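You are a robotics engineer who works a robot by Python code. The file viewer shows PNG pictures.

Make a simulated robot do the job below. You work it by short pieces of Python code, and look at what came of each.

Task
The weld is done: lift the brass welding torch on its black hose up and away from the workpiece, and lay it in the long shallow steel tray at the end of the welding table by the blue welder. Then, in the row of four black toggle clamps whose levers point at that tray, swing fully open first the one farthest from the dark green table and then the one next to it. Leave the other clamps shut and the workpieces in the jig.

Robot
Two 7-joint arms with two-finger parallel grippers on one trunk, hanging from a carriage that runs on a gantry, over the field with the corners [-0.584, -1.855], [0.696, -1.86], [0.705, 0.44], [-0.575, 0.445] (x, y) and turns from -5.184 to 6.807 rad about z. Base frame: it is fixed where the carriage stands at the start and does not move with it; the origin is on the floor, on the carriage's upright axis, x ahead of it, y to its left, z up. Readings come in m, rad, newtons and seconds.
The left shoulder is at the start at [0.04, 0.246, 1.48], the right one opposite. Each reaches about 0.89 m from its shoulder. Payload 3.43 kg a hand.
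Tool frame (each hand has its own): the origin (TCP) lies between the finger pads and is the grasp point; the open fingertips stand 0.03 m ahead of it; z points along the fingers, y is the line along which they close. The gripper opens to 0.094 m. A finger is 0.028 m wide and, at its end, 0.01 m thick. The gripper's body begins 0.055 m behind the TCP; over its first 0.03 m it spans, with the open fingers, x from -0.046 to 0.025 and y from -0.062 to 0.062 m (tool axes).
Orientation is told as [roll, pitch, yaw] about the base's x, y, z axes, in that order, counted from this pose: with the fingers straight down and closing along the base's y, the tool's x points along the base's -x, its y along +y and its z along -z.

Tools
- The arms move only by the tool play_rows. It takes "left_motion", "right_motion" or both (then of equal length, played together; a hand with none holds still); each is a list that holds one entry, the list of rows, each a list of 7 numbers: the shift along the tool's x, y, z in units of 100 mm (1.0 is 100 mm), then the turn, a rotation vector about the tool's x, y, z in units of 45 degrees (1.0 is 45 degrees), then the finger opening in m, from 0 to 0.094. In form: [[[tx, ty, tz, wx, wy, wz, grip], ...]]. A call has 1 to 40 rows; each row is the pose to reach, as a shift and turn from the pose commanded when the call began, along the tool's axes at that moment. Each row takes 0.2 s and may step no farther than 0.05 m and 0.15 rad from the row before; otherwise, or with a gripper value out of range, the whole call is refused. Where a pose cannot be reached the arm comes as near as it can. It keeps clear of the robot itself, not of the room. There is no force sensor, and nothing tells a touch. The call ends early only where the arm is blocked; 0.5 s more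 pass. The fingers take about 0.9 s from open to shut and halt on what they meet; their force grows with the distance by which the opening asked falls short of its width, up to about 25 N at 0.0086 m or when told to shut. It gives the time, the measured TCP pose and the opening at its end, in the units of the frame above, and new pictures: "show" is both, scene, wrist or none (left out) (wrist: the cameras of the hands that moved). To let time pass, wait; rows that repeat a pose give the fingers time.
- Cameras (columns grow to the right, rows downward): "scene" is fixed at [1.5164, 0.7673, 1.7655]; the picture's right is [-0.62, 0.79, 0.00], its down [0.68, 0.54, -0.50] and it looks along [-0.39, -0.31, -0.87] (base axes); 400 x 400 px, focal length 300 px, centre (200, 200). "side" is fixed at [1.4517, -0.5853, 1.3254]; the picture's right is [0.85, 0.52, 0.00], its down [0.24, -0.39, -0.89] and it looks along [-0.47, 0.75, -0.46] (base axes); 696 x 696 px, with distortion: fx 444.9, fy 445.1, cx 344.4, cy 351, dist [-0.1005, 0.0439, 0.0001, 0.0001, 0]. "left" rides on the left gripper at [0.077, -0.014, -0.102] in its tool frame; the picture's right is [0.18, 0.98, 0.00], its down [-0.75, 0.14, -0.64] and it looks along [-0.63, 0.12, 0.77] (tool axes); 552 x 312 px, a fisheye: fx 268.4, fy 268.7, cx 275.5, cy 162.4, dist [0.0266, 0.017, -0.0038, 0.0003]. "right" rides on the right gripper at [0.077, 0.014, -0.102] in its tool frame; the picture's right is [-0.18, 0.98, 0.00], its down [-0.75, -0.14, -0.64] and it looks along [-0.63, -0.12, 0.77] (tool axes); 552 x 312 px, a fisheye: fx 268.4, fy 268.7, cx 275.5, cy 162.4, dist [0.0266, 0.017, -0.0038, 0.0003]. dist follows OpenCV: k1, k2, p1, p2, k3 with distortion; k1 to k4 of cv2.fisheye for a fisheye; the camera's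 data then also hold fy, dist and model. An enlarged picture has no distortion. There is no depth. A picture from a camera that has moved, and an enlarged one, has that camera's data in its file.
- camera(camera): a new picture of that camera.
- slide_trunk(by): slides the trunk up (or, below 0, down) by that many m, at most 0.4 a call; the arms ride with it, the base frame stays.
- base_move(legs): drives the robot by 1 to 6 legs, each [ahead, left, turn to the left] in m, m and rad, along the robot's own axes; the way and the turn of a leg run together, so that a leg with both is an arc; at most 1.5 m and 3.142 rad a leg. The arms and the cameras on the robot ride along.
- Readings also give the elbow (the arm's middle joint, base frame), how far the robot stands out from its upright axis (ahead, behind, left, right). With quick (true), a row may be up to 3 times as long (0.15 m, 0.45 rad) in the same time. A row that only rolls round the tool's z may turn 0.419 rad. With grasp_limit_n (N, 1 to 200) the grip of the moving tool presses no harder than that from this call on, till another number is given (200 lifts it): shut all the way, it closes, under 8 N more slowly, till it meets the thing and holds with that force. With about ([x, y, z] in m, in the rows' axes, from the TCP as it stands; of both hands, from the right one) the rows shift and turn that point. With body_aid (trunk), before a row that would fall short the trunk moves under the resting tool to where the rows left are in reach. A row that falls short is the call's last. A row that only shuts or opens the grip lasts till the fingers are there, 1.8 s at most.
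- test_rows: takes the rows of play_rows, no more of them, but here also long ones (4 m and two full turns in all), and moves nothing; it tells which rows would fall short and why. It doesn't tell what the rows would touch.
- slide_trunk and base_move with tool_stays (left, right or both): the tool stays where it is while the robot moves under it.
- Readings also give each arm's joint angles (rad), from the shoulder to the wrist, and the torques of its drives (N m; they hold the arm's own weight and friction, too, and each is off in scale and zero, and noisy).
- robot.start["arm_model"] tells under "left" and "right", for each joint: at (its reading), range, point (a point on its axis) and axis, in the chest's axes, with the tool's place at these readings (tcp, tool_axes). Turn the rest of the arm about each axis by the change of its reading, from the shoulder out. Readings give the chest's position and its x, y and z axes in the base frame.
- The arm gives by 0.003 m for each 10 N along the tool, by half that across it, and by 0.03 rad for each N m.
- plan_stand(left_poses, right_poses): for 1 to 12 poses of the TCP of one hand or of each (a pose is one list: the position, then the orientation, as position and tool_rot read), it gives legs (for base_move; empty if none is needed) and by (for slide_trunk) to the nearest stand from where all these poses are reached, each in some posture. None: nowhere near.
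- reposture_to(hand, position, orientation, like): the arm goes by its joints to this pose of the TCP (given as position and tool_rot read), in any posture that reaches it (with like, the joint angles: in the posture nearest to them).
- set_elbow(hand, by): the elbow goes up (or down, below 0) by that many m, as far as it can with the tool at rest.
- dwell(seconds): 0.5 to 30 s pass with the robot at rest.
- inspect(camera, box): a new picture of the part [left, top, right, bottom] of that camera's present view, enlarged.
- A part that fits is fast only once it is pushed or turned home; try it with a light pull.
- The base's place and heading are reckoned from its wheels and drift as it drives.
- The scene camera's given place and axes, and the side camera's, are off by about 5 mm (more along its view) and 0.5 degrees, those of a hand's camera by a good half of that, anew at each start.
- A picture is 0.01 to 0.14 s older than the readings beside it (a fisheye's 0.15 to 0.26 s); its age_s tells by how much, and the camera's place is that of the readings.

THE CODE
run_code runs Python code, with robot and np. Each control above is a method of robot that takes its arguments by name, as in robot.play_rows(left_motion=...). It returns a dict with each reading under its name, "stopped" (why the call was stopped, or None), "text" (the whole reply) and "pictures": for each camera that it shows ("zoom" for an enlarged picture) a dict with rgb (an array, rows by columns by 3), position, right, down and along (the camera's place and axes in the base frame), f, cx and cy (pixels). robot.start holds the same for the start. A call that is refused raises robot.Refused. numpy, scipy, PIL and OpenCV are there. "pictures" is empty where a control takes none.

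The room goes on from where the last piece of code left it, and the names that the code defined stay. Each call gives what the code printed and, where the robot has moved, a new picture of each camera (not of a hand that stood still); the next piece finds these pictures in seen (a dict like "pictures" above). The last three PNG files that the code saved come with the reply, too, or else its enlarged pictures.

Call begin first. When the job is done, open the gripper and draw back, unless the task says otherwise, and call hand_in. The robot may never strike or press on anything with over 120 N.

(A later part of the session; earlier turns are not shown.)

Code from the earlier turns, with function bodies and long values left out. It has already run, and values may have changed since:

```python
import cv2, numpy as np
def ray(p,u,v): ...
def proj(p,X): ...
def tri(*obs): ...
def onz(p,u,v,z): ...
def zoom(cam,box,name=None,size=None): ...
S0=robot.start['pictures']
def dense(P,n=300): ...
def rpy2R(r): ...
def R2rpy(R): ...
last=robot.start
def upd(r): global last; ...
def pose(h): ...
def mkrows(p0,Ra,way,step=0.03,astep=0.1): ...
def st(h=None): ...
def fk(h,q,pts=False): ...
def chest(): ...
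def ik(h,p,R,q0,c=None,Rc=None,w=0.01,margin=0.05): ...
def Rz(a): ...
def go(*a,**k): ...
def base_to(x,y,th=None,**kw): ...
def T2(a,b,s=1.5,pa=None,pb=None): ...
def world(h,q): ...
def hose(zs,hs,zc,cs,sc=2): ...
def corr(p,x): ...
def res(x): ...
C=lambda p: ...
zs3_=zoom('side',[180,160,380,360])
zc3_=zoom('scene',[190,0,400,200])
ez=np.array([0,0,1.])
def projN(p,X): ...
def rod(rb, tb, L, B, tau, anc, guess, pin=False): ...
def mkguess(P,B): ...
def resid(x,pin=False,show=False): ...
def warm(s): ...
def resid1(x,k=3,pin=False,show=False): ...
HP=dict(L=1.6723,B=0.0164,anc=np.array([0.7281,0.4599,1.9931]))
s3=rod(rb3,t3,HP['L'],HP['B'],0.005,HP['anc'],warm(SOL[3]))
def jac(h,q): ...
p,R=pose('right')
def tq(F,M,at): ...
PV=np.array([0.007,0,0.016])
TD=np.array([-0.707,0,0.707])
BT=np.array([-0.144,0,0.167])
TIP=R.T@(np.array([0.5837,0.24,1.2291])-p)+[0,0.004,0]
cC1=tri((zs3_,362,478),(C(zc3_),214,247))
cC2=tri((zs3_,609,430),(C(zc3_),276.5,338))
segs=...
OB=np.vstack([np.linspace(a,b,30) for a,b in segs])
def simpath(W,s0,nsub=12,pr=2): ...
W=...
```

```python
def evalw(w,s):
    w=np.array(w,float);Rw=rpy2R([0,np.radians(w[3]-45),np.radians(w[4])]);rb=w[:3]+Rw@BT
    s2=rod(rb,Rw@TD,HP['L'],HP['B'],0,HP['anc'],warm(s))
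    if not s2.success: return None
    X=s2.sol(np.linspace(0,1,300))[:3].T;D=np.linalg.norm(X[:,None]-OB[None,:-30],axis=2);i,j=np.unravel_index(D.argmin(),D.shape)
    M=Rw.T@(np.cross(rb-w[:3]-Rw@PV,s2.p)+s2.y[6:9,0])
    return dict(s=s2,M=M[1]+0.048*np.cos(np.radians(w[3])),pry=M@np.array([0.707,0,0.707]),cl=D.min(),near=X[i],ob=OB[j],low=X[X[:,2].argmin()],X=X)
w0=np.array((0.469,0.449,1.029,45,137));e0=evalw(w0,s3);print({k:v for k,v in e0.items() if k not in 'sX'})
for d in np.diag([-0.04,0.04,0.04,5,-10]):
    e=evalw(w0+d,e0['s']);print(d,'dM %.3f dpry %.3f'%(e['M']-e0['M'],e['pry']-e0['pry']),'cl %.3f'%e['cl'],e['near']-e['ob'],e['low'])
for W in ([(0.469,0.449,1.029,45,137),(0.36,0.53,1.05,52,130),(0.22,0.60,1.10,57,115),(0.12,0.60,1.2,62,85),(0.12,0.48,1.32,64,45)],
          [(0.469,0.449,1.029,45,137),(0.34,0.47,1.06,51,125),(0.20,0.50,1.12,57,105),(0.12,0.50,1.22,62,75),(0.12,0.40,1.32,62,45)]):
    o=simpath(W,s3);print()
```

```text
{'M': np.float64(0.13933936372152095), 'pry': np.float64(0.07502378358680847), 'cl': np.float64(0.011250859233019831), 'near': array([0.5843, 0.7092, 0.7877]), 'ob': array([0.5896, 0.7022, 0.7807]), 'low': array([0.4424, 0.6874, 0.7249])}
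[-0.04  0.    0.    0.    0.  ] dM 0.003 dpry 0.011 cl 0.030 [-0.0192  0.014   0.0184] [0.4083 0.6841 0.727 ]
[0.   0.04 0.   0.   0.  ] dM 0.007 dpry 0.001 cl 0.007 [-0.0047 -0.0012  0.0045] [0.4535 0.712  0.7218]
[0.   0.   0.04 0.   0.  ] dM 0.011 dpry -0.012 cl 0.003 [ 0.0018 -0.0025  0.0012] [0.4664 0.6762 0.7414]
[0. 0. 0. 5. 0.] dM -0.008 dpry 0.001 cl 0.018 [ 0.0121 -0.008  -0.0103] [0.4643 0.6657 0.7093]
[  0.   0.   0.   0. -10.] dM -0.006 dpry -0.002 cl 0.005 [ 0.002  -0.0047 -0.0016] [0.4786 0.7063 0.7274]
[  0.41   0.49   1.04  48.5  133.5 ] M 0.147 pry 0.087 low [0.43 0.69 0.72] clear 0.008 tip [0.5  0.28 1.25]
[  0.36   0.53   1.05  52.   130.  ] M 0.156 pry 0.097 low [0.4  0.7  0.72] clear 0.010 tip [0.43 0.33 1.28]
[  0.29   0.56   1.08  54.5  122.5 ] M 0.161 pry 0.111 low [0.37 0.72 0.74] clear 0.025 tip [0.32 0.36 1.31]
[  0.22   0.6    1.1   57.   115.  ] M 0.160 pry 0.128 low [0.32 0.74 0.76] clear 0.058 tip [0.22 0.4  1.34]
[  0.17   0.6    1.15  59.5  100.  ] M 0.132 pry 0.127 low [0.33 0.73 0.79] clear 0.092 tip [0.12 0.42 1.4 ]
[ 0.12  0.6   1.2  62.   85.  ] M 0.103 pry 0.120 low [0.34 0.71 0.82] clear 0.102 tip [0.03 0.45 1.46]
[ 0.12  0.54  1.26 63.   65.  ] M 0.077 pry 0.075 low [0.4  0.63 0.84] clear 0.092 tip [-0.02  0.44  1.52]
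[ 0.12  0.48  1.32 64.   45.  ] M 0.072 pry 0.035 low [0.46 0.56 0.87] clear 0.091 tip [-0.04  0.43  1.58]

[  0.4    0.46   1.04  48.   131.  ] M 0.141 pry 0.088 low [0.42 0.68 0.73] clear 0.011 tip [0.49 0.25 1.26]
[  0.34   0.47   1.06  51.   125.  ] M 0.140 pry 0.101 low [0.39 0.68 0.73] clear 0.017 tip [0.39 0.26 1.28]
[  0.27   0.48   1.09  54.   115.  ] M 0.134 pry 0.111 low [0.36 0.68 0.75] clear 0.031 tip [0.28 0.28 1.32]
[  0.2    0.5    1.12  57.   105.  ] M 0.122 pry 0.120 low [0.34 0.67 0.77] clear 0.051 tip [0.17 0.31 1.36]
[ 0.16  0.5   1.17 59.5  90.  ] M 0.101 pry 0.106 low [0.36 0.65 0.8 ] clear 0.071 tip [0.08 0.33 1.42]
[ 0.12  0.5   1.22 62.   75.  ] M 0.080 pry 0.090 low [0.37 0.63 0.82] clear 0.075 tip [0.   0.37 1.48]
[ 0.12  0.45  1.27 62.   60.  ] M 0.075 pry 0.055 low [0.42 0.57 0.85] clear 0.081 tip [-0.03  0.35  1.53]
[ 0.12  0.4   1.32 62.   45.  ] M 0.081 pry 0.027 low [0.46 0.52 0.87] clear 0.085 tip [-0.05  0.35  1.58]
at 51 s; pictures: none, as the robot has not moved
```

```python
NECK=np.vstack([np.linspace([0.097,0,-0.074],[0.165,0,-0.142],6),np.linspace([0.165,0,-0.142],TIP,8)])
def armpts(P): return np.vstack([np.linspace(P[1],P[3],15),np.linspace(P[3],P[4],12),np.linspace(P[4],P[5],4)])
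def Rw_(w): return rpy2R([0,np.radians(w[3]-45),np.radians(w[4])])
plan=[((0.469,0.449,1.029,45,137),(0.378,0,1.557,90)),
((0.34,0.47,1.08,51,125),(0.25,0,1.60,90)),
((0.20,0.50,1.14,57,105),(0.11,0.02,1.61,90)),
((0.12,0.50,1.22,62,75),(0.03,0.02,1.61,90)),
((0.14,0.40,1.32,62,50),(-0.15,0.02,1.61,62)),
((0.28,0.14,1.34,62,50),(-0.01,-0.24,1.61,62)),
((0.62,-0.06,1.34,62,80),(0.56,-0.53,1.61,92)),
((1.0,-0.02,1.34,62,113),(0.69,-0.45,1.61,92)),
((1.28,0.16,1.30,58,135),(0.69,-0.2,1.61,92)),
((1.37,0.34,1.20,48,135),(0.69,0.0,1.55,92)),
((1.39,0.44,1.06,33,120),(0.69,0.08,1.45,92)),
((1.39,0.48,0.90,15,108),(0.69,0.08,1.33,92)),
((1.39,0.48,0.755,0,98),(0.69,0.08,1.25,92))]
q=np.array(last['right_joint angles']);s=s3
for (a,ca),(b,cb) in zip(plan[:-1],plan[1:]):
    cl=9
    for f in np.linspace(0,1,9)[1:]:
        w=np.array(a)+(np.array(b)-np.array(a))*f;c=np.array(ca)+(np.array(cb)-np.array(ca))*f
        e=evalw(w,s);s=e['s'];Rc=Rz(np.radians(c[3]));cl=min(cl,e['cl'])
        q,e1,e2=ik('right',w[:3],Rw_(w),q,c[:3],Rc,margin=0.12)
    AP=armpts(c[:3]+fk('right',q,True)[2]@Rc.T);NK=w[:3]+NECK@Rw_(w).T
    print(w,'M %.3f pry %.3f cl %.3f'%(e['M'],e['pry'],cl),q.round(2),'err %.3f %.3f'%(e1,e2),'neck-arm %.2f hose-arm %.2f'%(np.linalg.norm(AP[:,None]-NK[None],axis=2).min(),np.linalg.norm(AP[:,None]-e['X'][None],axis=2).min()),'elb',AP[15].round(2))
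```

```text
[  0.34   0.47   1.08  51.   125.  ] M 0.145 pry 0.093 cl 0.010 [ 1.23  0.2  -1.88  1.18 -1.19 -0.13  1.96] err 0.000 0.000 neck-arm 0.15 hose-arm 0.24 elb [0.53 0.36 1.48]
[  0.2    0.5    1.14  57.   105.  ] M 0.126 pry 0.113 cl 0.033 [ 1.3   0.18 -1.82  1.12 -1.35  0.02  2.27] err 0.000 0.000 neck-arm 0.15 hose-arm 0.33 elb [0.39 0.38 1.51]
[ 0.12  0.5   1.22 62.   75.  ] M 0.080 pry 0.090 cl 0.074 [ 1.47  0.28 -1.84  1.29 -1.35  0.27  2.84] err 0.000 0.000 neck-arm 0.15 hose-arm 0.38 elb [0.34 0.39 1.57]
[ 0.14  0.4   1.32 62.   50.  ] M 0.085 pry 0.028 cl 0.080 [ 1.73  0.27 -1.93  1.43 -1.35  0.5   2.88] err 0.004 0.039 neck-arm 0.16 hose-arm 0.38 elb [0.3  0.2  1.65]
[ 0.28  0.14  1.34 62.   50.  ] M 0.101 pry 0.003 cl 0.101 [ 1.78  0.27 -1.95  1.44 -1.35  0.56  2.88] err 0.005 0.048 neck-arm 0.16 hose-arm 0.38 elb [ 0.44 -0.06  1.67]
[ 0.62 -0.06  1.34 62.   80.  ] M 0.106 pry 0.000 cl 0.085 [ 1.78  0.27 -1.95  1.45 -1.35  0.56  2.88] err 0.006 0.057 neck-arm 0.16 hose-arm 0.38 elb [ 0.86 -0.15  1.67]
[  1.    -0.02   1.34  62.   113.  ] M 0.101 pry -0.001 cl 0.083 [ 2.06  0.75 -2.33  1.84 -1.35  0.4   2.14] err 0.000 0.000 neck-arm 0.11 hose-arm 0.38 elb [ 1.14 -0.15  1.72]
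[  1.28   0.16   1.3   58.   135.  ] M 0.096 pry -0.010 cl 0.062 [ 2.11  1.41 -2.45  1.59 -1.35 -0.04  0.97] err 0.035 0.073 neck-arm 0.11 hose-arm 0.36 elb [ 1.26 -0.06  1.63]
[  1.37   0.34   1.2   48.   135.  ] M 0.115 pry -0.032 cl 0.064 [ 2.17  1.58 -2.44  1.34 -1.33  0.01  0.59] err 0.000 0.000 neck-arm 0.15 hose-arm 0.38 elb [1.27 0.09 1.54]
[  1.39   0.44   1.06  33.   120.  ] M 0.134 pry -0.081 cl 0.041 [ 1.98  1.57 -2.45  1.21 -0.98  0.31  0.79] err 0.000 0.000 neck-arm 0.15 hose-arm 0.38 elb [1.27 0.17 1.44]
[  1.39   0.48   0.9   15.   108.  ] M 0.130 pry -0.126 cl 0.044 [ 1.66  1.55 -2.45  1.2  -0.31  0.49  1.24] err 0.000 0.000 neck-arm 0.15 hose-arm 0.38 elb [1.27 0.17 1.31]
[ 1.39   0.48   0.755  0.    98.   ] M 0.090 pry -0.154 cl 0.063 [ 0.96  1.33 -2.35  0.99  0.63  0.32  1.87] err 0.000 0.000 neck-arm 0.15 hose-arm 0.38 elb [1.26 0.21 1.17]
at 51 s; pictures: none, as the robot has not moved
```

```python
def chk(plan,s,q,n=8,mg=0.1):
  out=[]
  for (a,ca),(b,cb) in zip(plan[:-1],plan[1:]):
    cl=9
    for f in np.linspace(0,1,n+1)[1:]:
        w=np.array(a)+(np.array(b)-np.array(a))*f;c=np.array(ca)+(np.array(cb)-np.array(ca))*f
        e=evalw(w,s);s=e['s'];Rc=Rz(np.radians(c[3]));cl=min(cl,e['cl'])
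        q,e1,e2=ik('right',w[:3],Rw_(w),q,c[:3],Rc,margin=mg)
    AP=armpts(c[:3]+fk('right',q,True)[2]@Rc.T);NK=w[:3]+NECK@Rw_(w).T
    print(w,'M %.3f pry %.3f cl %.3f'%(e['M'],e['pry'],cl),'low',e['low'].round(2),q.round(2),'err %.3f %.3f'%(e1,e2),'neck %.2f hose %.2f'%(np.linalg.norm(AP[:,None]-NK[None],axis=2).min(),np.linalg.norm(AP[:,None]-e['X'][None],axis=2).min()))
    out.append((e,q))
  return out
plan=[((0.469,0.449,1.029,45,137),(0.378,0,1.557,90)),
((0.34,0.47,1.08,51,125),(0.25,0,1.60,90)),
((0.20,0.50,1.13,57,105),(0.11,0.04,1.61,90)),
((0.08,0.50,1.19,57,75),(-0.08,0.06,1.61,72)),
((-0.02,0.30,1.21,52,45),(-0.36,-0.02,1.61,42)),
((0.15,-0.10,1.21,52,50),(-0.19,-0.42,1.61,42)),
((0.62,-0.33,1.21,52,82),(0.50,-0.78,1.61,74)),
((1.05,-0.30,1.21,52,112),(0.69,-0.72,1.61,80)),
((1.33,-0.02,1.21,50,130),(0.69,-0.32,1.61,80)),
((1.39,0.25,1.20,48,130),(0.69,-0.05,1.55,80)),
((1.40,0.42,1.08,35,118),(0.69,0.1,1.45,80)),
((1.40,0.47,0.92,17,106),(0.69,0.1,1.33,80)),
((1.39,0.48,0.755,0,98),(0.69,0.1,1.25,80))]
o=chk(plan,s3,np.array(last['right_joint angles']))
```

```text
[  0.34   0.47   1.08  51.   125.  ] M 0.145 pry 0.093 cl 0.010 low [0.4  0.67 0.74] [ 1.23  0.2  -1.88  1.18 -1.19 -0.13  1.96] err 0.000 0.000 neck 0.15 hose 0.24
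[  0.2    0.5    1.13  57.   105.  ] M 0.124 pry 0.117 cl 0.033 low [0.34 0.67 0.77] [ 1.25  0.22 -1.77  1.19 -1.36 -0.05  2.3 ] err 0.000 0.000 neck 0.15 hose 0.32
[ 0.08  0.5   1.19 57.   75.  ] M 0.088 pry 0.108 cl 0.077 low [0.33 0.66 0.82] [ 1.39  0.07 -1.82  1.17 -1.37  0.11  2.63] err 0.000 0.000 neck 0.15 hose 0.38
[-0.02  0.3   1.21 52.   45.  ] M 0.071 pry 0.050 cl 0.099 low [0.34 0.48 0.85] [ 1.42  0.05 -1.79  1.25 -1.36  0.04  2.73] err 0.000 0.000 neck 0.15 hose 0.38
[ 0.15 -0.1   1.21 52.   50.  ] M 0.059 pry 0.010 cl 0.085 low [0.43 0.2  0.85] [ 1.43  0.04 -1.81  1.25 -1.36  0.05  2.65] err 0.000 0.000 neck 0.15 hose 0.38
[ 0.62 -0.33  1.21 52.   82.  ] M 0.061 pry -0.000 cl 0.055 low [0.68 0.08 0.85] [ 1.43  0.05 -1.81  1.26 -1.36  0.05  2.65] err 0.000 0.000 neck 0.15 hose 0.38
[  1.05  -0.3    1.21  52.   112.  ] M 0.052 pry -0.002 cl 0.079 low [0.89 0.08 0.85] [ 1.55  0.71 -1.97  1.59 -1.27  0.01  1.89] err 0.000 0.000 neck 0.15 hose 0.38
[  1.33  -0.02   1.21  50.   130.  ] M 0.082 pry -0.016 cl 0.051 low [1.02 0.27 0.85] [ 1.67  1.27 -2.15  1.44 -1.16  0.03  0.88] err 0.000 0.000 neck 0.15 hose 0.38
[  1.39   0.25   1.2   48.   130.  ] M 0.106 pry -0.035 cl 0.064 low [1.04 0.47 0.84] [ 1.77  1.29 -2.14  1.25 -1.26  0.13  0.67] err 0.000 0.000 neck 0.15 hose 0.38
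[  1.4    0.42   1.08  35.   118.  ] M 0.130 pry -0.082 cl 0.050 low [1.08 0.67 0.81] [ 1.66  1.32 -2.09  1.17 -1.05  0.3   0.82] err 0.000 0.000 neck 0.15 hose 0.38
[  1.4    0.47   0.92  17.   106.  ] M 0.129 pry -0.130 cl 0.059 low [1.19 0.79 0.8 ] [ 1.4   1.33 -2.    1.14 -0.56  0.43  1.14] err 0.000 0.000 neck 0.15 hose 0.38
[ 1.39   0.48   0.755  0.    98.   ] M 0.090 pry -0.154 cl 0.071 low [1.36 0.7  0.74] [ 0.91  1.22 -1.87  1.01  0.17  0.43  1.49] err 0.000 0.000 neck 0.15 hose 0.38
at 51 s; pictures: none, as the robot has not moved
```

```python
def arm_w(w,**k):
    k.setdefault('step',0.012);k.setdefault('astep',0.035)
    return go('right',np.array(w[:3],float),Rw_(w),**k)
def slide_to(z,**k):
    r=upd(robot.slide_trunk(by=float(z-last['chest position'][2]),**k))
    if r['stopped']: print(r['text'])
def look(X,half=0.35,names=('b.png','c.png')):
    out=[]
    for cam,nm in zip(('side','scene'),names):
        P=S0[cam];uv=proj(P,X);h=half*P['f']/np.linalg.norm(np.array(X)-P['position']);N=P['rgb'].shape[0]
        c=np.clip(uv,h,N-h)
        z=zoom(cam,[int(c[0]-h),int(c[1]-h),int(c[0]+h),int(c[1]+h)],nm,2 if cam=='scene' else None)
        out.append(C(z) if cam=='scene' else z)
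    return out
base_to(0.32,0.0)
p,_=pose('right');arm_w((p[0],0.455,1.045,48,131))
base_to(0.25,0.0)
slide_to(1.59)
p,_=pose('right');arm_w((p[0],0.47,1.085,52,122))
st('right');zs,zc=look([0.45,0.55,0.98])
```

```text
right pos [0.3386 0.4712 1.0847] rpy [0.001 0.111 2.13 ] open 0.0386 
  q [1.246, 0.206, -1.85, 1.199, -1.236, -0.127, 2.016] tq [28.48, -1.25, 9.78, 1.44, -0.54, -0.03, 0.05] elb [0.5375, 0.3552, 1.4767]
  t 58.1 base [0.2495, 0.0003, 1.56] chest [0.2479, 0.0007, 1.5901] stopped None
at 58 s; pictures: scene, right, left, side, b.png, c.png
```

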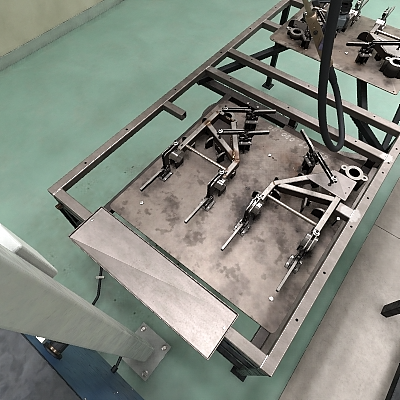

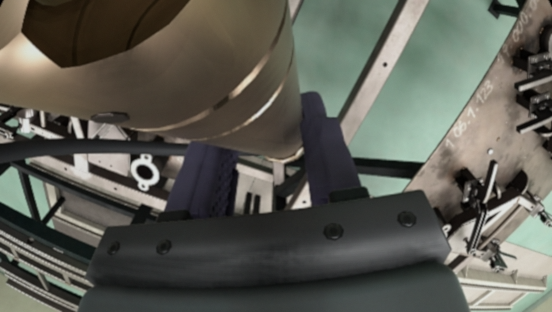

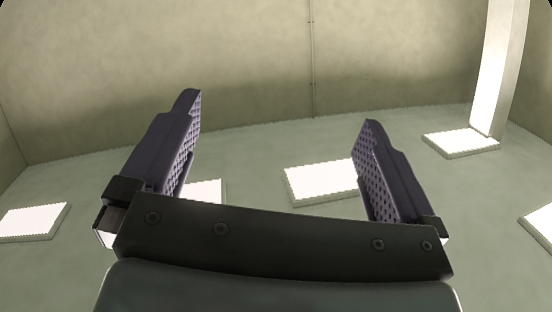

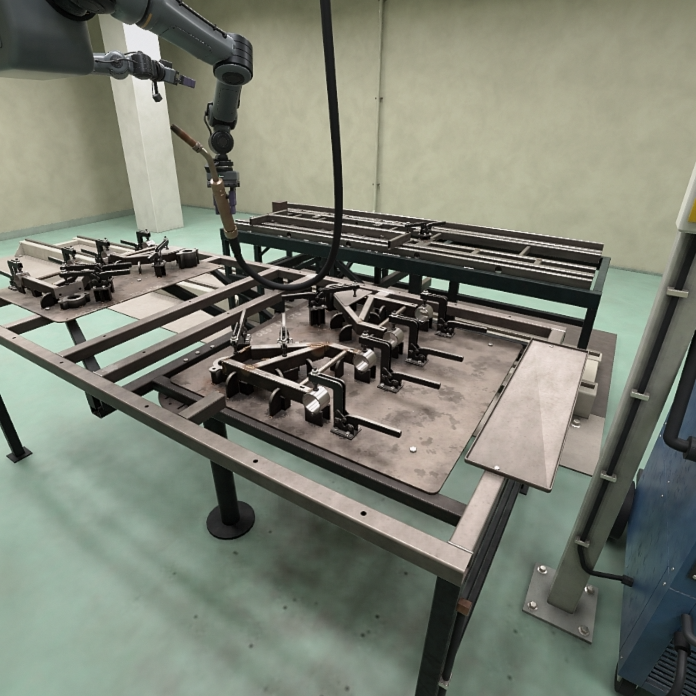

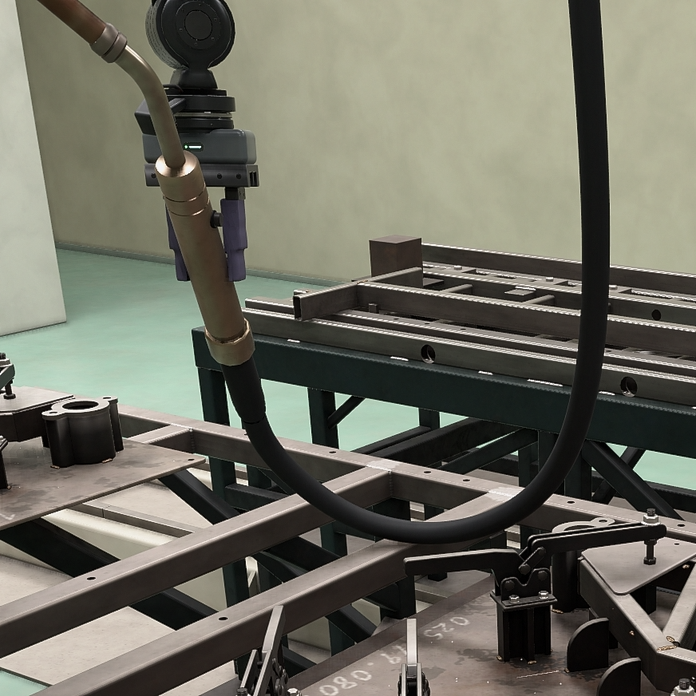

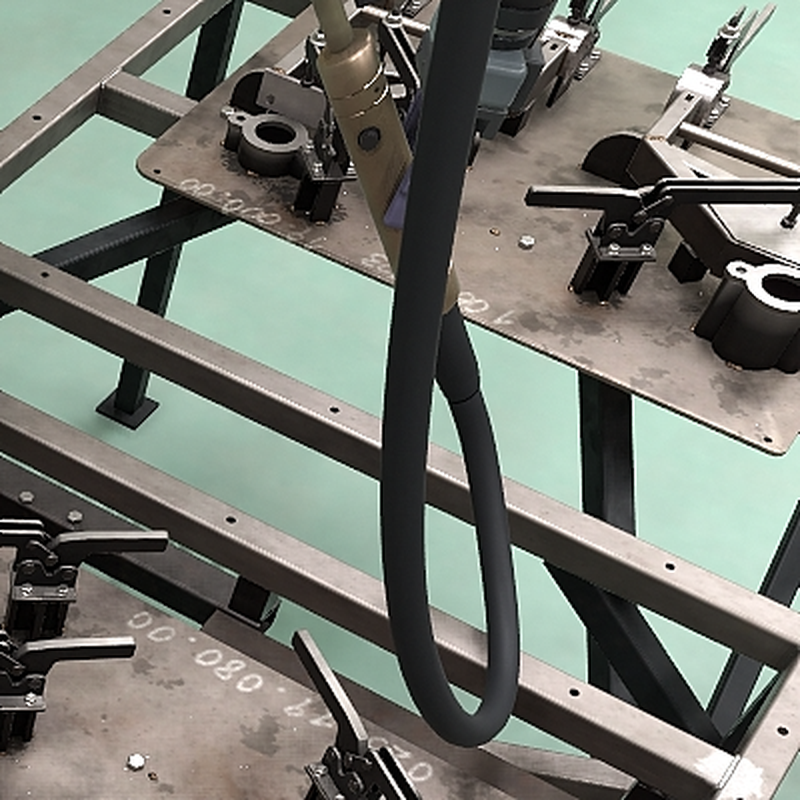

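```python
def inhand(zs,zc,fs,fc,rs,rc):
    f_=tri((zs,*fs),(zc,fc[0]/2,fc[1]/2));r_=tri((zs,*rs),(zc,rc[0]/2,rc[1]/2))
    p,R=pose('right');a=R.T@(f_[0]-p);b=R.T@(r_[0]-p)
    print(f_,r_,a,b,'tilt',np.degrees(np.arctan2(b[2]-a[2],a[0]-b[0])),'z at x=0.014',a[2]+(b[2]-a[2])*(a[0]-0.014)/(a[0]-b[0]))
inhand(zs,zc,(176,163),(344,50),(254,420),(462,396))
base_to(0.18,0.02)
p,_=pose('right');arm_w((p[0],0.49,1.11,53,112))
base_to(0.11,0.04)
p,_=pose('right');arm_w((p[0],0.50,1.14,54,100))
st('right');zs,zc=look([0.35,0.55,1.03],0.38)
```

```text
(array([0.3874, 0.405 , 1.1708]), [0.0022, 0.0022]) (array([0.2836, 0.565 , 0.8908]), [0.0008, 0.0008]) [ 0.091  -0.0062 -0.0765] [-0.1295 -0.0033  0.1807] tilt 49.39343325753193 z at x=0.014 0.013282748393849714
right pos [0.2006 0.5016 1.14  ] rpy [0.004 0.153 1.744] open 0.0384 
  q [1.379, 0.257, -1.892, 1.349, -1.262, 0.023, 2.492] tq [29.55, -0.84, 11.14, 1.55, -0.42, 0.37, -0.05] elb [0.4189, 0.3979, 1.5174]
  t 65.1 base [0.1157, 0.0386, 1.565] chest [0.1096, 0.0387, 1.5926] stopped None
at 65 s; pictures: scene, right, left, side, b.png, c.png
```

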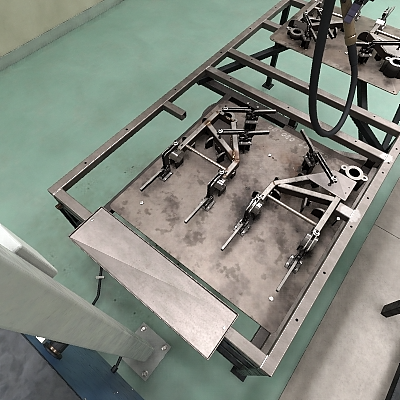

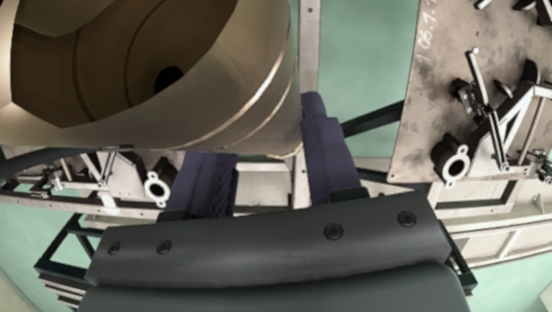

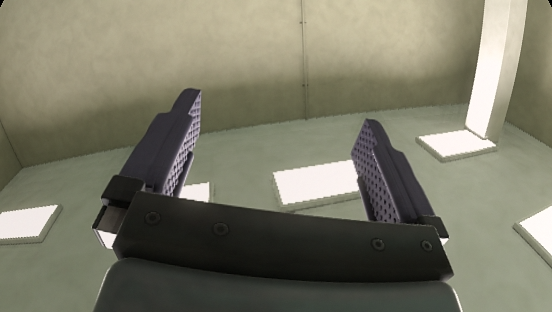

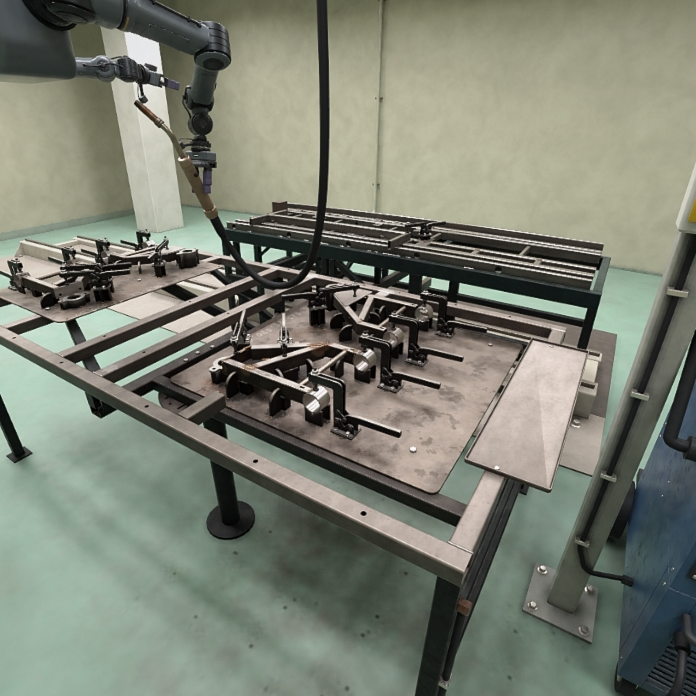

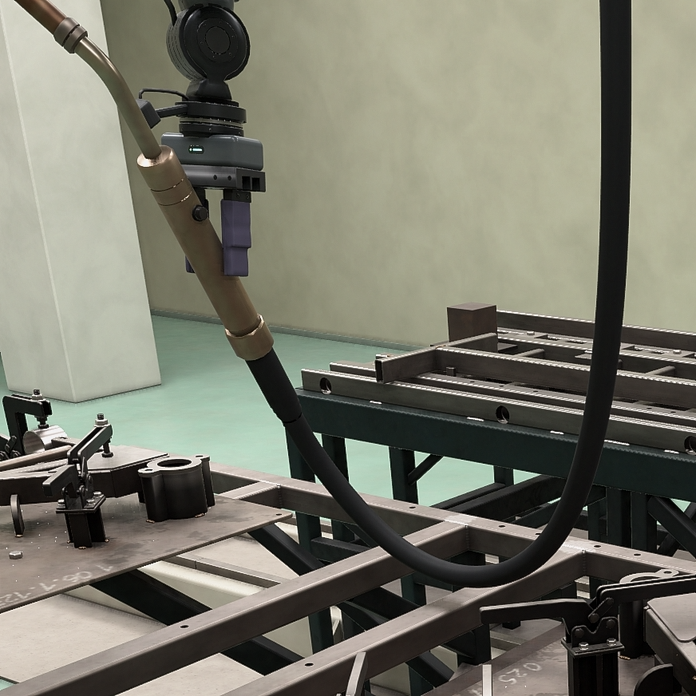

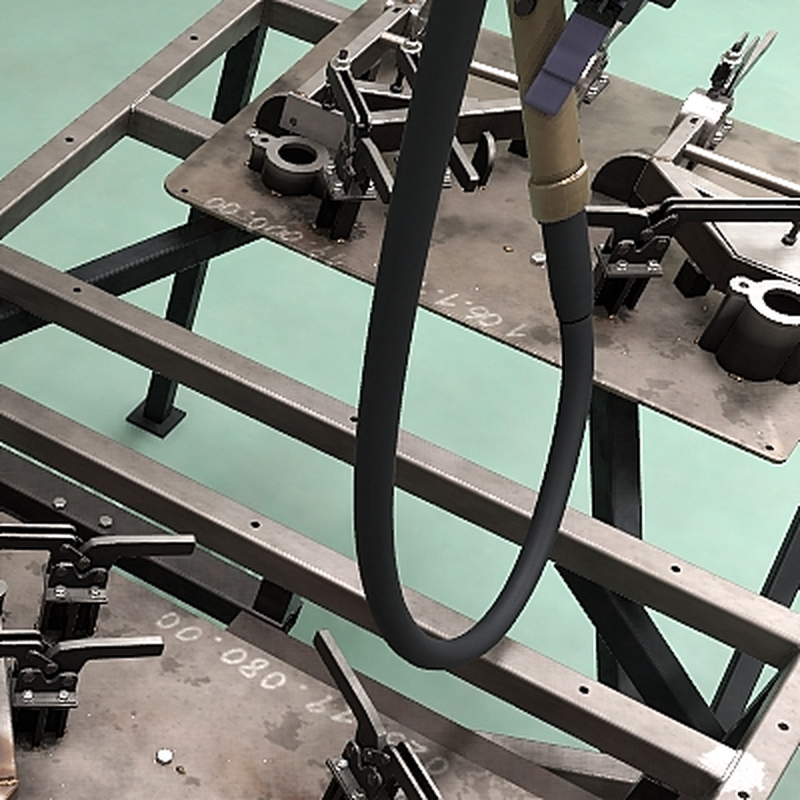

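```python
p,R=pose('right')
uv=proj(S0['side'],p);z1=zoom('side',[int(uv[0]-45),int(uv[1]-45),int(uv[0]+35),int(uv[1]+45)],'a.png')
uv=proj(C(S0['scene']),p);print(uv);z2=C(zoom('scene',[int(uv[0]-33),0,int(uv[0]+33),66],'b.png',2))
for nm,z,sc in(('side',z1,1),('scene',z2,2)):
    for t in [(0.014,0.019,0.03),(0.014,-0.019,0.03),(-0.014,-0.019,0.03),(0.014,-0.029,0.03),(-0.014,-0.029,0.03)]: print(nm,t,proj(z,p+R@np.array(t))*sc)
```

```text
[353.3129  10.4437]
side (0.014, 0.019, 0.03) [347.3354 426.9299]
side (0.014, -0.019, 0.03) [414.6841 431.6474]
side (-0.014, -0.019, 0.03) [453.9227 433.3424]
side (0.014, -0.029, 0.03) [432.5958 432.9021]
side (-0.014, -0.029, 0.03) [471.6244 434.58  ]
scene (0.014, 0.019, 0.03) [323.9076 171.1982]
scene (0.014, -0.019, 0.03) [294.2569 229.2535]
scene (-0.014, -0.019, 0.03) [374.2159 265.9754]
scene (0.014, -0.029, 0.03) [286.3124 244.8087]
scene (-0.014, -0.029, 0.03) [366.5566 281.7051]
at 65 s; pictures: a.png, b.png
```

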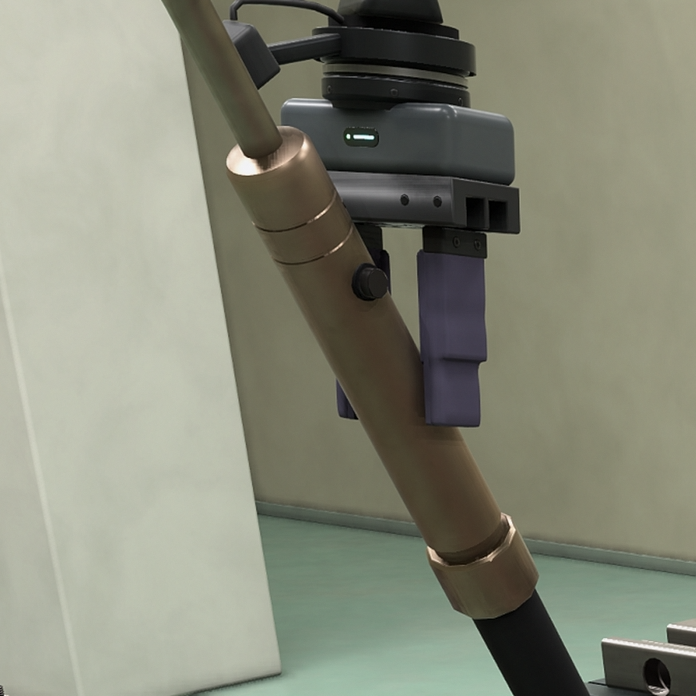

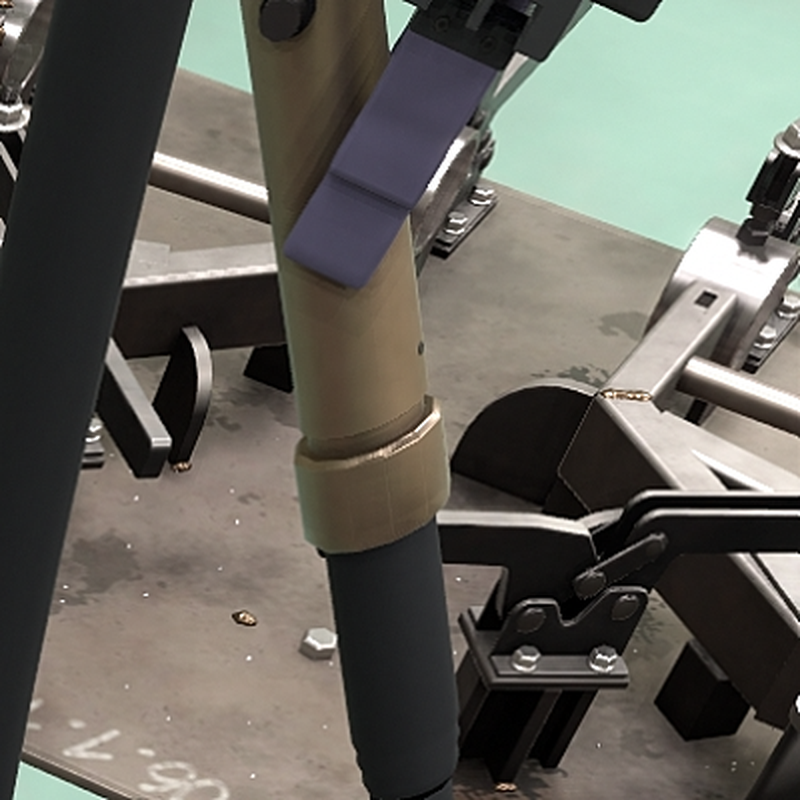

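```python
def ontool(z,u_,v_,y=0.,h='right'):
    p,R=pose(h);o,d=ray(z,u_,v_);o=R.T@(o-p);d=R.T@d;return o+d*(y-o[1])/d[1]
a=ontool(z2,(314+4)/2,(0-8)/2);b=ontool(z2,(364+4)/2,(415-8)/2)
def rep(a,b): print(a,b,'tilt',np.degrees(np.arctan2(b[2]-a[2],a[0]-b[0])),'z at x=0.014',a[2]+(b[2]-a[2])*(a[0]-0.014)/(a[0]-b[0]),'x at tip',a[0]+(b[0]-a[0])*(0.03-a[2])/(b[2]-a[2]))
rep(a,b)
a=ontool(z1,268-3,152+6);b=ontool(z1,467-3,535+6);rep(a,b)
print('button',ontool(z1,372-3,283+6,-0.028),ontool(z2,(283+4)/2,(16-8)/2,-0.028))
print('hole',ontool(z2,(421+4)/2,(349-8)/2,-0.002))
st()
```

```text
[ 0.0444  0.     -0.0234] [-0.0378  0.      0.0788] tilt 51.20327172745364 z at x=0.014 0.01433138993843204 x at tip 0.0014035871056727114
[ 0.0808  0.     -0.0786] [-0.0425  0.      0.0793] tilt 52.02425118857316 z at x=0.014 0.0069020656518188755 x at tip -0.004030345160840651
button [ 0.0517 -0.028  -0.0289] [ 0.0505 -0.028  -0.029 ]
hole [-0.0418 -0.002   0.0523]
left pos [-0.2678  0.7718  1.4904] rpy [ 1.047 -1.276  0.695] open 0.0938 
  q [1.196, 1.033, -1.267, 1.649, -0.005, -0.796, 1.19] tq [17.99, 3.79, 9.91, 1.73, 1.84, 0.2, -0.05] elb [-0.4101, 0.2735, 1.5288]
right pos [0.2006 0.5016 1.14  ] rpy [0.004 0.153 1.744] open 0.0384 
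  q [1.379, 0.257, -1.892, 1.349, -1.262, 0.023, 2.492] tq [29.55, -0.84, 11.14, 1.55, -0.42, 0.37, -0.05] elb [0.4189, 0.3979, 1.5174]
  t 65.1 base [0.1157, 0.0386, 1.565] chest [0.1096, 0.0387, 1.5926] stopped None
at 65 s; pictures: none, as the robot has not moved
```

```python
IH=dict(P=np.array([0.014,0,0.012]),s=0.068,rel=51.5)
def torch_from(p,R,ih=None):
    ih=ih or IH;r=np.radians(ih['rel']);a=R@np.array([-np.cos(r),0,np.sin(r)]);l=R[:,1];h=np.cross(a,l)
    return p+R@ih['P']-ih['s']*a,a,h,l
def Rw_(w): return rpy2R([0,np.radians(w[3]-IH['rel']),np.radians(w[4])])
MG=5.0;SC=0.09
def evalw(w,s,sg=0.079):
    w=np.array(w,float);O,a,h,l=torch_from(w[:3],Rw_(w));rb=O+0.29*a
    s2=rod(rb,a,HP['L'],HP['B'],0,HP['anc'],warm(s))
    if not s2.success: return None
    X=s2.sol(np.linspace(0,1,300))[:3].T;D=np.linalg.norm(X[:,None]-OB[None,:-30],axis=2)
    def Mat(sg): return np.cross((0.29-sg)*a,s2.p)+s2.y[6:9,0]+np.cross((SC-sg)*a,-MG*ez)
    return dict(s=s2,M=Mat(sg)@l,pry=-Mat(sg)@h,ML=Mat(0.138)@l,PL=-Mat(0.138)@h,cl=D.min(),low=X[X[:,2].argmin()],X=X,T=(O,a,h,l))
def walk(W,s,n=8,sg=0.079):
    for a,b in zip(W[:-1],W[1:]):
        cl=9
        for f in np.linspace(0,1,n+1)[1:]:
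            w=np.array(a)+(np.array(b)-np.array(a))*f;e=evalw(w,s,sg);s=e['s'];cl=min(cl,e['cl'])
        print(w,'M %.3f pry %.3f | left M %.3f lat %.3f | cl %.3f'%(e['M'],e['pry'],e['ML'],e['PL'],cl),'low',e['low'].round(2))
    return e
wn=(0.2,0.5016,1.14,60.3,100)
e=walk([(0.469,0.449,1.029,45,137),(0.34,0.47,1.085,56,122),wn],s3);sN=e['s']
for z,sc in((zs,1),(zc,2)): print((projN(z,e['X'][:150:15])*sc).round().tolist())
for W in([wn,(0.18,0.49,1.16,62,80),(0.14,0.45,1.19,62,60),(0.10,0.40,1.21,60,40)],[wn,(0.12,0.45,1.16,60,80),(0.05,0.35,1.19,58,60),(0.05,0.2,1.21,56,50)]):
    print();walk(W,sN)
```

```text
[  0.34    0.47    1.085  56.    122.   ] M 0.135 pry 0.092 | left M -0.039 lat 0.095 | cl 0.004 low [0.42 0.65 0.73]
[  0.2      0.5016   1.14    60.3    100.    ] M 0.112 pry 0.112 | left M -0.045 lat 0.109 | cl 0.008 low [0.36 0.65 0.77]
[[289.0, 421.0], [327.0, 477.0], [377.0, 528.0], [430.0, 561.0], [479.0, 571.0], [520.0, 558.0], [550.0, 524.0], [571.0, 473.0], [585.0, 408.0], [592.0, 331.0]]
[[576.0, 316.0], [570.0, 410.0], [539.0, 502.0], [496.0, 576.0], [451.0, 621.0], [412.0, 636.0], [381.0, 621.0], [361.0, 582.0], [350.0, 522.0], [348.0, 442.0]]

[ 0.18  0.49  1.16 62.   80.  ] M 0.080 pry 0.094 | left M -0.069 lat 0.092 | cl 0.039 low [0.4  0.63 0.78]
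[ 0.14  0.45  1.19 62.   60.  ] M 0.062 pry 0.068 | left M -0.088 lat 0.066 | cl 0.038 low [0.41 0.58 0.8 ]
[ 0.1   0.4   1.21 60.   40.  ] M 0.061 pry 0.039 | left M -0.099 lat 0.038 | cl 0.041 low [0.42 0.52 0.81]

[ 0.12  0.45  1.16 60.   80.  ] M 0.077 pry 0.107 | left M -0.081 lat 0.102 | cl 0.057 low [0.34 0.61 0.79]
[ 0.05  0.35  1.19 58.   60.  ] M 0.057 pry 0.076 | left M -0.109 lat 0.071 | cl 0.070 low [0.33 0.52 0.82]
[ 0.05  0.2   1.21 56.   50.  ] M 0.059 pry 0.042 | left M -0.117 lat 0.040 | cl 0.083 low [0.37 0.41 0.83]
at 65 s; pictures: none, as the robot has not moved
```

```python
def leftR(a,h,l,psi=90,sx=1):
    z=np.cos(np.radians(psi))*h-np.sin(np.radians(psi))*l;x=sx*a;return np.stack([x,np.cross(z,x),z],1)
wh=np.array((0.16,0.47,1.18,62,65));O,a,h,l=torch_from(wh[:3],Rw_(wh));print(O,a,h,l)
for hd,ah,lf in((55,0.46,-0.09),(40,0.46,-0.07),(30,0.46,-0.05)):
    Rc=Rz(np.radians(hd));c=np.r_[wh[:2]-(Rc@[ah,lf,0])[:2],1.59]
    q,e1,e2=ik('right',wh[:3],Rw_(wh),last['right_joint angles'],c,Rc,margin=0.1);print(hd,c,'R',q.round(2),round(e1,4),round(e2,4))
    r=np.radians(25);zt=-np.cos(r)*h+np.sin(r)*a;Rn=np.stack([np.cross(l,zt),l,zt],1)
    q,e1,e2=ik('right',O+0.104*a-0.012*zt,Rn,q,c,Rc,margin=0.1);print('   Rnew',q.round(2),round(e1,4),round(e2,4))
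    for sx in(1,-1):
      for q0 in([0.3,0.3,0,1.3,0,-0.5,0],[1.2,1.0,-1.3,1.5,0,-0.5,1.2]):
        RL=leftR(a,h,l,90,sx);q,e1,e2=ik('left',O+0.138*a,RL,np.array(q0),c,Rc,margin=0.15);print('   L',sx,q.round(2),round(e1,4),round(e2,4),(c+Rc@fk('left',q,True)[2][3]).round(2))
```

```text
[0.1398 0.4266 1.2308] [ 0.1984  0.4255 -0.8829] [0.3731 0.8002 0.4695] [-0.9063  0.4226  0.    ]
55 [-0.1776  0.1448  1.59  ] R [ 1.44  0.28 -1.85  1.42 -1.34  0.07  2.54] 0.0 0.0
   Rnew [ 1.43 -0.18 -2.47  0.71 -1.37  0.96  2.18] 0.0056 0.047
   L 1 [ 0.48  0.18 -0.92  0.9  -0.65  0.67 -0.37] 0.0 0.0004 [-0.29  0.48  1.3 ]
   L 1 [ 0.73  0.27 -1.73  0.97  0.38  0.72  0.48] 0.0 0.0003 [-0.28  0.53  1.34]
   L -1 [ 0.5  -0.1  -0.05  0.43 -1.32  0.1   2.02] 0.0 0.0007 [-0.22  0.45  1.31]
   L -1 [ 0.47  0.15 -0.83  0.87 -0.75  0.63  2.68] 0.0 0.0003 [-0.28  0.48  1.3 ]
40 [-0.2374  0.2279  1.59  ] R [ 1.47  0.2  -1.9   1.38 -1.34  0.09  2.33] 0.0 0.0
   Rnew [ 1.45 -0.25 -2.47  0.76 -1.37  0.85  2.05] 0.01 0.0908
   L 1 [ 0.23  0.2  -0.69  1.16 -0.51  0.46 -0.4 ] 0.0 0.0002 [-0.32  0.54  1.27]
   L 1 [ 0.66  0.36 -1.73  1.15  0.56  0.45  0.46] 0.0 0.0003 [-0.27  0.64  1.33]
   L -1 [ 0.18 -0.25  0.29  0.9  -1.26 -0.14  2.04] 0.0 0.0002 [-0.25  0.44  1.27]
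   L -1 [ 0.25  0.23 -0.76  1.17 -0.44  0.48  2.8 ] 0.0 0.0002 [-0.32  0.55  1.27]
30 [-0.2634  0.2833  1.59  ] R [ 1.48  0.12 -1.93  1.34 -1.34  0.1   2.19] 0.0 0.0001
   Rnew [ 1.47 -0.3  -2.47  0.79 -1.37  0.79  1.96] 0.0143 0.1156
   L 1 [ 0.09  0.21 -0.63  1.28 -0.36  0.39 -0.39] 0.0 0.0002 [-0.33  0.59  1.26]
   L 1 [ 0.61  0.4  -1.73  1.23  0.69  0.29  0.44] 0.0 0.0002 [-0.25  0.7   1.32]
   L -1 [ 0.03 -0.25  0.21  1.11 -1.1  -0.02  2.11] 0.0 0.0002 [-0.28  0.47  1.26]
   L -1 [ 0.13  0.27 -0.75  1.29 -0.23  0.41  2.85] 0.0 0.0002 [-0.33  0.61  1.26]
at 65 s; pictures: none, as the robot has not moved
```

```python
def arc_to(x,y,th,**kw):
    bx,by,bt=last['robot x, y, heading'];d=(Rz(bt).T@np.array([x-bx,y-by,0]))[:2];t=th-bt
    V=np.eye(2) if abs(t)<1e-4 else np.array([[np.sin(t),-(1-np.cos(t))],[1-np.cos(t),np.sin(t)]])/t
    ab=np.linalg.solve(V,d)
    r=upd(robot.base_move(legs=[[float(ab[0]),float(ab[1]),float(t)]],**kw))
    if r['stopped']: print(r['text'])
    return r
def carry(px,py,dth,**kw):
    # rigid move of the robot: TCP goes to px,py and everything turns by dth
    bx,by,bt=last['robot x, y, heading'];p,_=pose('right');off=Rz(dth)@np.array([bx-p[0],by-p[1],0])
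    return arc_to(px+off[0],py+off[1],bt+dth,**kw)
carry(0.19,0.49,np.radians(-15))
p,_=pose('right');arm_w((p[0],p[1],1.16,62,85))
st('right')
carry(0.16,0.47,np.radians(-20))
p,_=pose('right');arm_w((p[0],p[1],1.18,62,65))
st();zs,zc=look([0.3,0.5,1.08],0.38)
```

```text
right pos [0.1895 0.4872 1.1593] rpy [-0.003  0.184  1.486] open 0.0385 
  q [1.426, 0.244, -1.915, 1.361, -1.281, 0.087, 2.512] tq [30.84, -0.41, 11.23, 0.03, -0.74, 0.61, 0.03] elb [0.3724, 0.3411, 1.534]
  t 68.0 base [-0.0204, 0.0638, 1.301] chest [-0.0191, 0.0649, 1.5945] stopped None
left pos [-0.0682  0.9639  1.4899] rpy [ 1.048 -1.275  0.083] open 0.0938 
  q [1.211, 1.037, -1.283, 1.651, -0.014, -0.798, 1.204] tq [19.37, 3.44, 10.57, 1.77, 1.92, 0.08, -0.02] elb [-0.472, 0.6344, 1.5275]
right pos [0.1602 0.4714 1.1804] rpy [-0.001  0.192  1.124] open 0.0389 
  q [1.503, 0.251, -1.944, 1.419, -1.281, 0.152, 2.567] tq [30.57, 0.03, 11.05, 0.77, -0.85, 0.75, 0.11] elb [0.2851, 0.2725, 1.5565]
  t 70.7 base [-0.1798, 0.1434, 0.962] chest [-0.1813, 0.145, 1.5884] stopped None
at 71 s; pictures: scene, right, left, side, b.png, c.png
```

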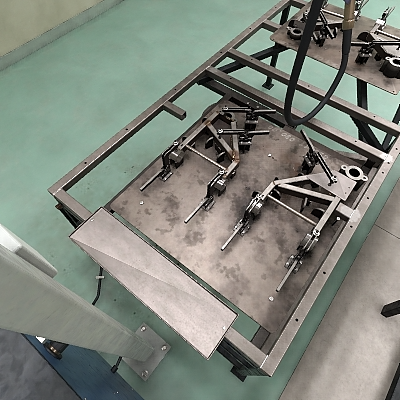

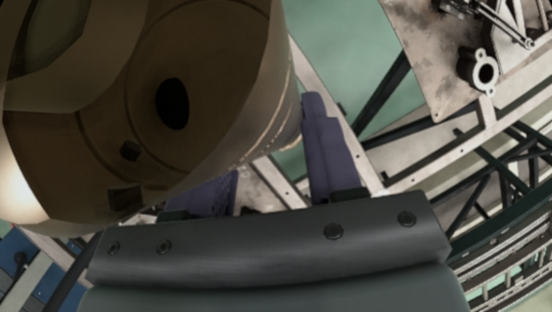

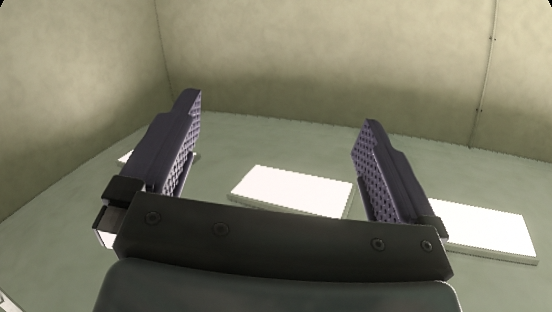

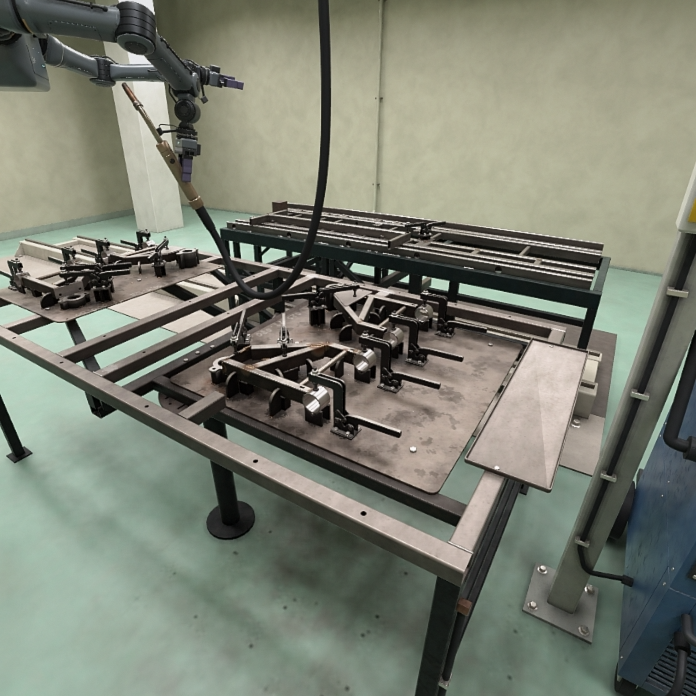

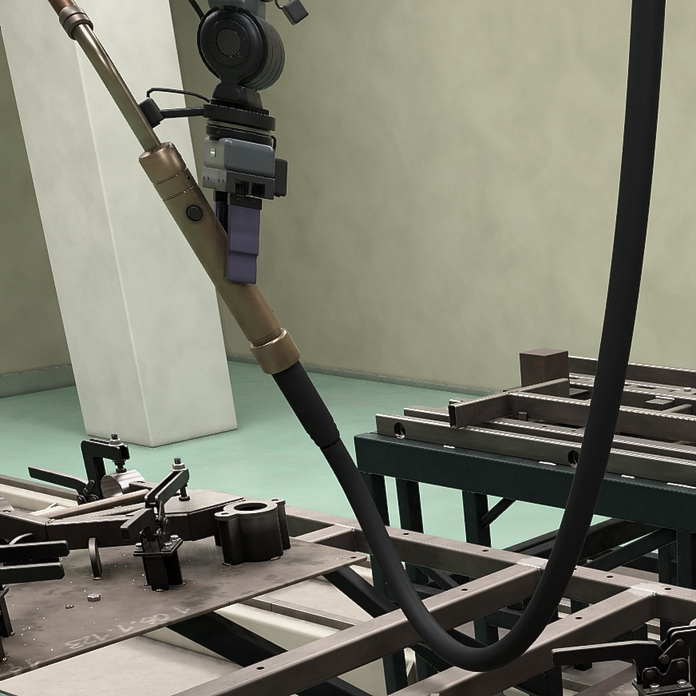

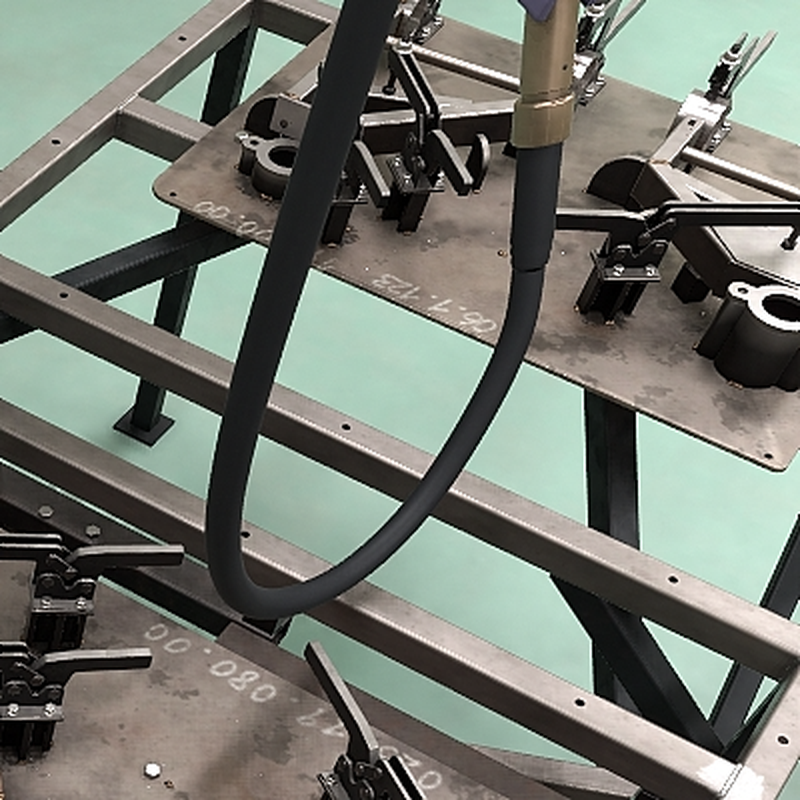

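```python
p,R=pose('right')
uv=proj(S0['side'],p);z1=zoom('side',[int(uv[0]-70),int(uv[1]-95),int(uv[0]+60),int(uv[1]+55)],'a.png')
z3=zoom('side',[int(uv[0]-30),int(uv[1]-30),int(uv[0]+30),int(uv[1]+45)],'b.png')
for t in [(0.014,-0.029,0.03),(-0.014,-0.029,0.03)]: print(t,proj(z1,p+R@np.array(t)),proj(z3,p+R@np.array(t)))
for a_,b_ in(((275,350),(542,120)),((328,440),(527,268))):
    X=tri((zs,*a_),(zc,b_[0]/2,b_[1]/2));print(X,R.T@(X[0]-p))
```

```text
(0.014, -0.029, 0.03) [370.9702 489.4306] [333.6409 370.307 ]
(-0.014, -0.029, 0.03) [408.7462 494.5489] [410.1614 380.6748]
(array([0.1742, 0.4979, 1.0783]), [0.0032, 0.0032]) [-0.0489 -0.001   0.0945]
(array([0.1917, 0.54  , 0.9746]), [0.0037, 0.0037]) [-0.1133  0.0014  0.1876]
at 74 s; pictures: a.png, b.png
```

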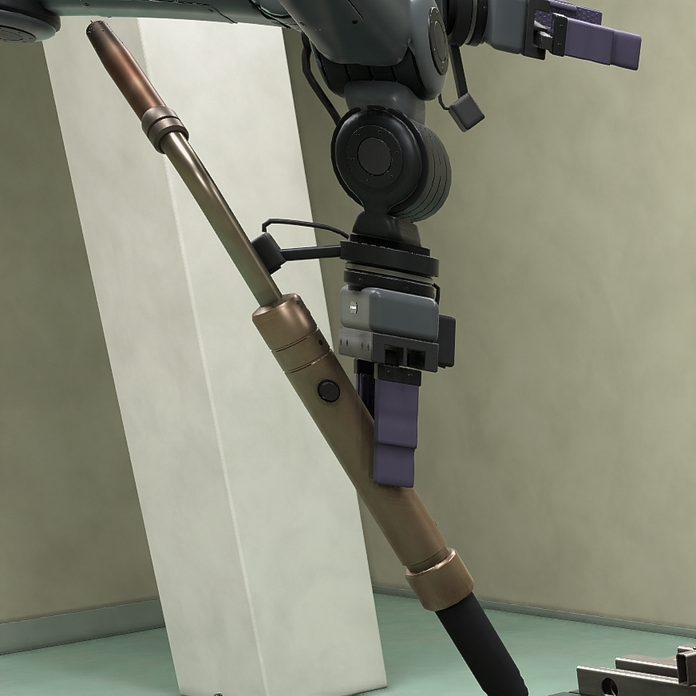

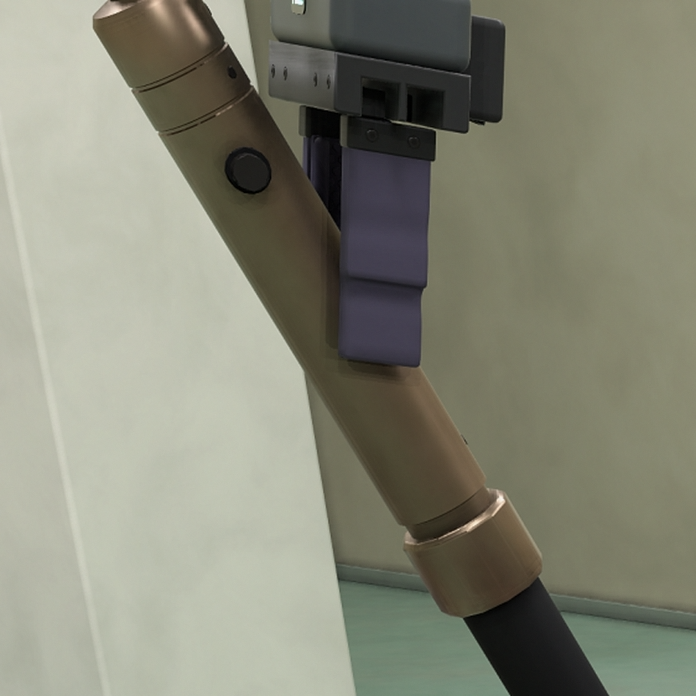

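```python
a_=ontool(z3,206-8,113+13);b_=ontool(z3,444-8,503+13);rep(a_,b_)
print('button',ontool(z3,251-8,171+13,-0.028),'groove',ontool(z3,446-8,505+13))
dd=(b_-a_)/np.linalg.norm(b_-a_);P14=a_+dd*(0.014-a_[0])/dd[0]
IH=dict(P=P14,s=0.150-(b_-P14)@dd,rel=np.degrees(np.arctan2(dd[2],-dd[0])));print(IH)
O,a,h,l=torch_from(p,R);print(O,a,h,l)
RL=leftR(a,h,l,90,1);GL=O+0.133*a
for back in(0.0,0.12):
    q,e1,e2=ik('left',GL+back*l,RL,np.array([0.48,0.2,-0.92,0.9,-0.65,0.67,-0.37]),margin=0.15);print(GL+back*l,q.round(2),e1,e2,world('left',q)[2][3])
print(R2rpy(RL))
```

```text
[ 0.0565  0.     -0.0464] [-0.0332  0.      0.0805] tilt 54.73444795337995 z at x=0.014 0.01373754553735236 x at tip 0.0025002132871371346
button [ 0.047  -0.028  -0.0297] groove [-0.034   0.      0.0811]
{'P': array([0.014 , 0.    , 0.0137]), 's': np.float64(0.06827796761612864), 'rel': np.float64(54.73444795337995)}
[0.141  0.4314 1.2318] [ 0.1783  0.3703 -0.9117] [0.3934 0.8224 0.411 ] [-0.9019  0.4319 -0.001 ]
[0.1647 0.4806 1.1106] [ 0.47  0.18 -0.89  0.93 -0.67  0.65 -0.32] 1.8204047005885188e-06 1.340517278415653e-05 [-0.2909  0.4811  1.2962]
[0.0565 0.5324 1.1105] [ 0.37  0.44 -0.82  1.11 -0.75  0.74 -0.31] 9.7703832303377e-06 4.145977373559794e-05 [-0.3802  0.5023  1.3017]
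[ 1.5732 -1.1473 -2.0196]
at 74 s; pictures: none, as the robot has not moved
```

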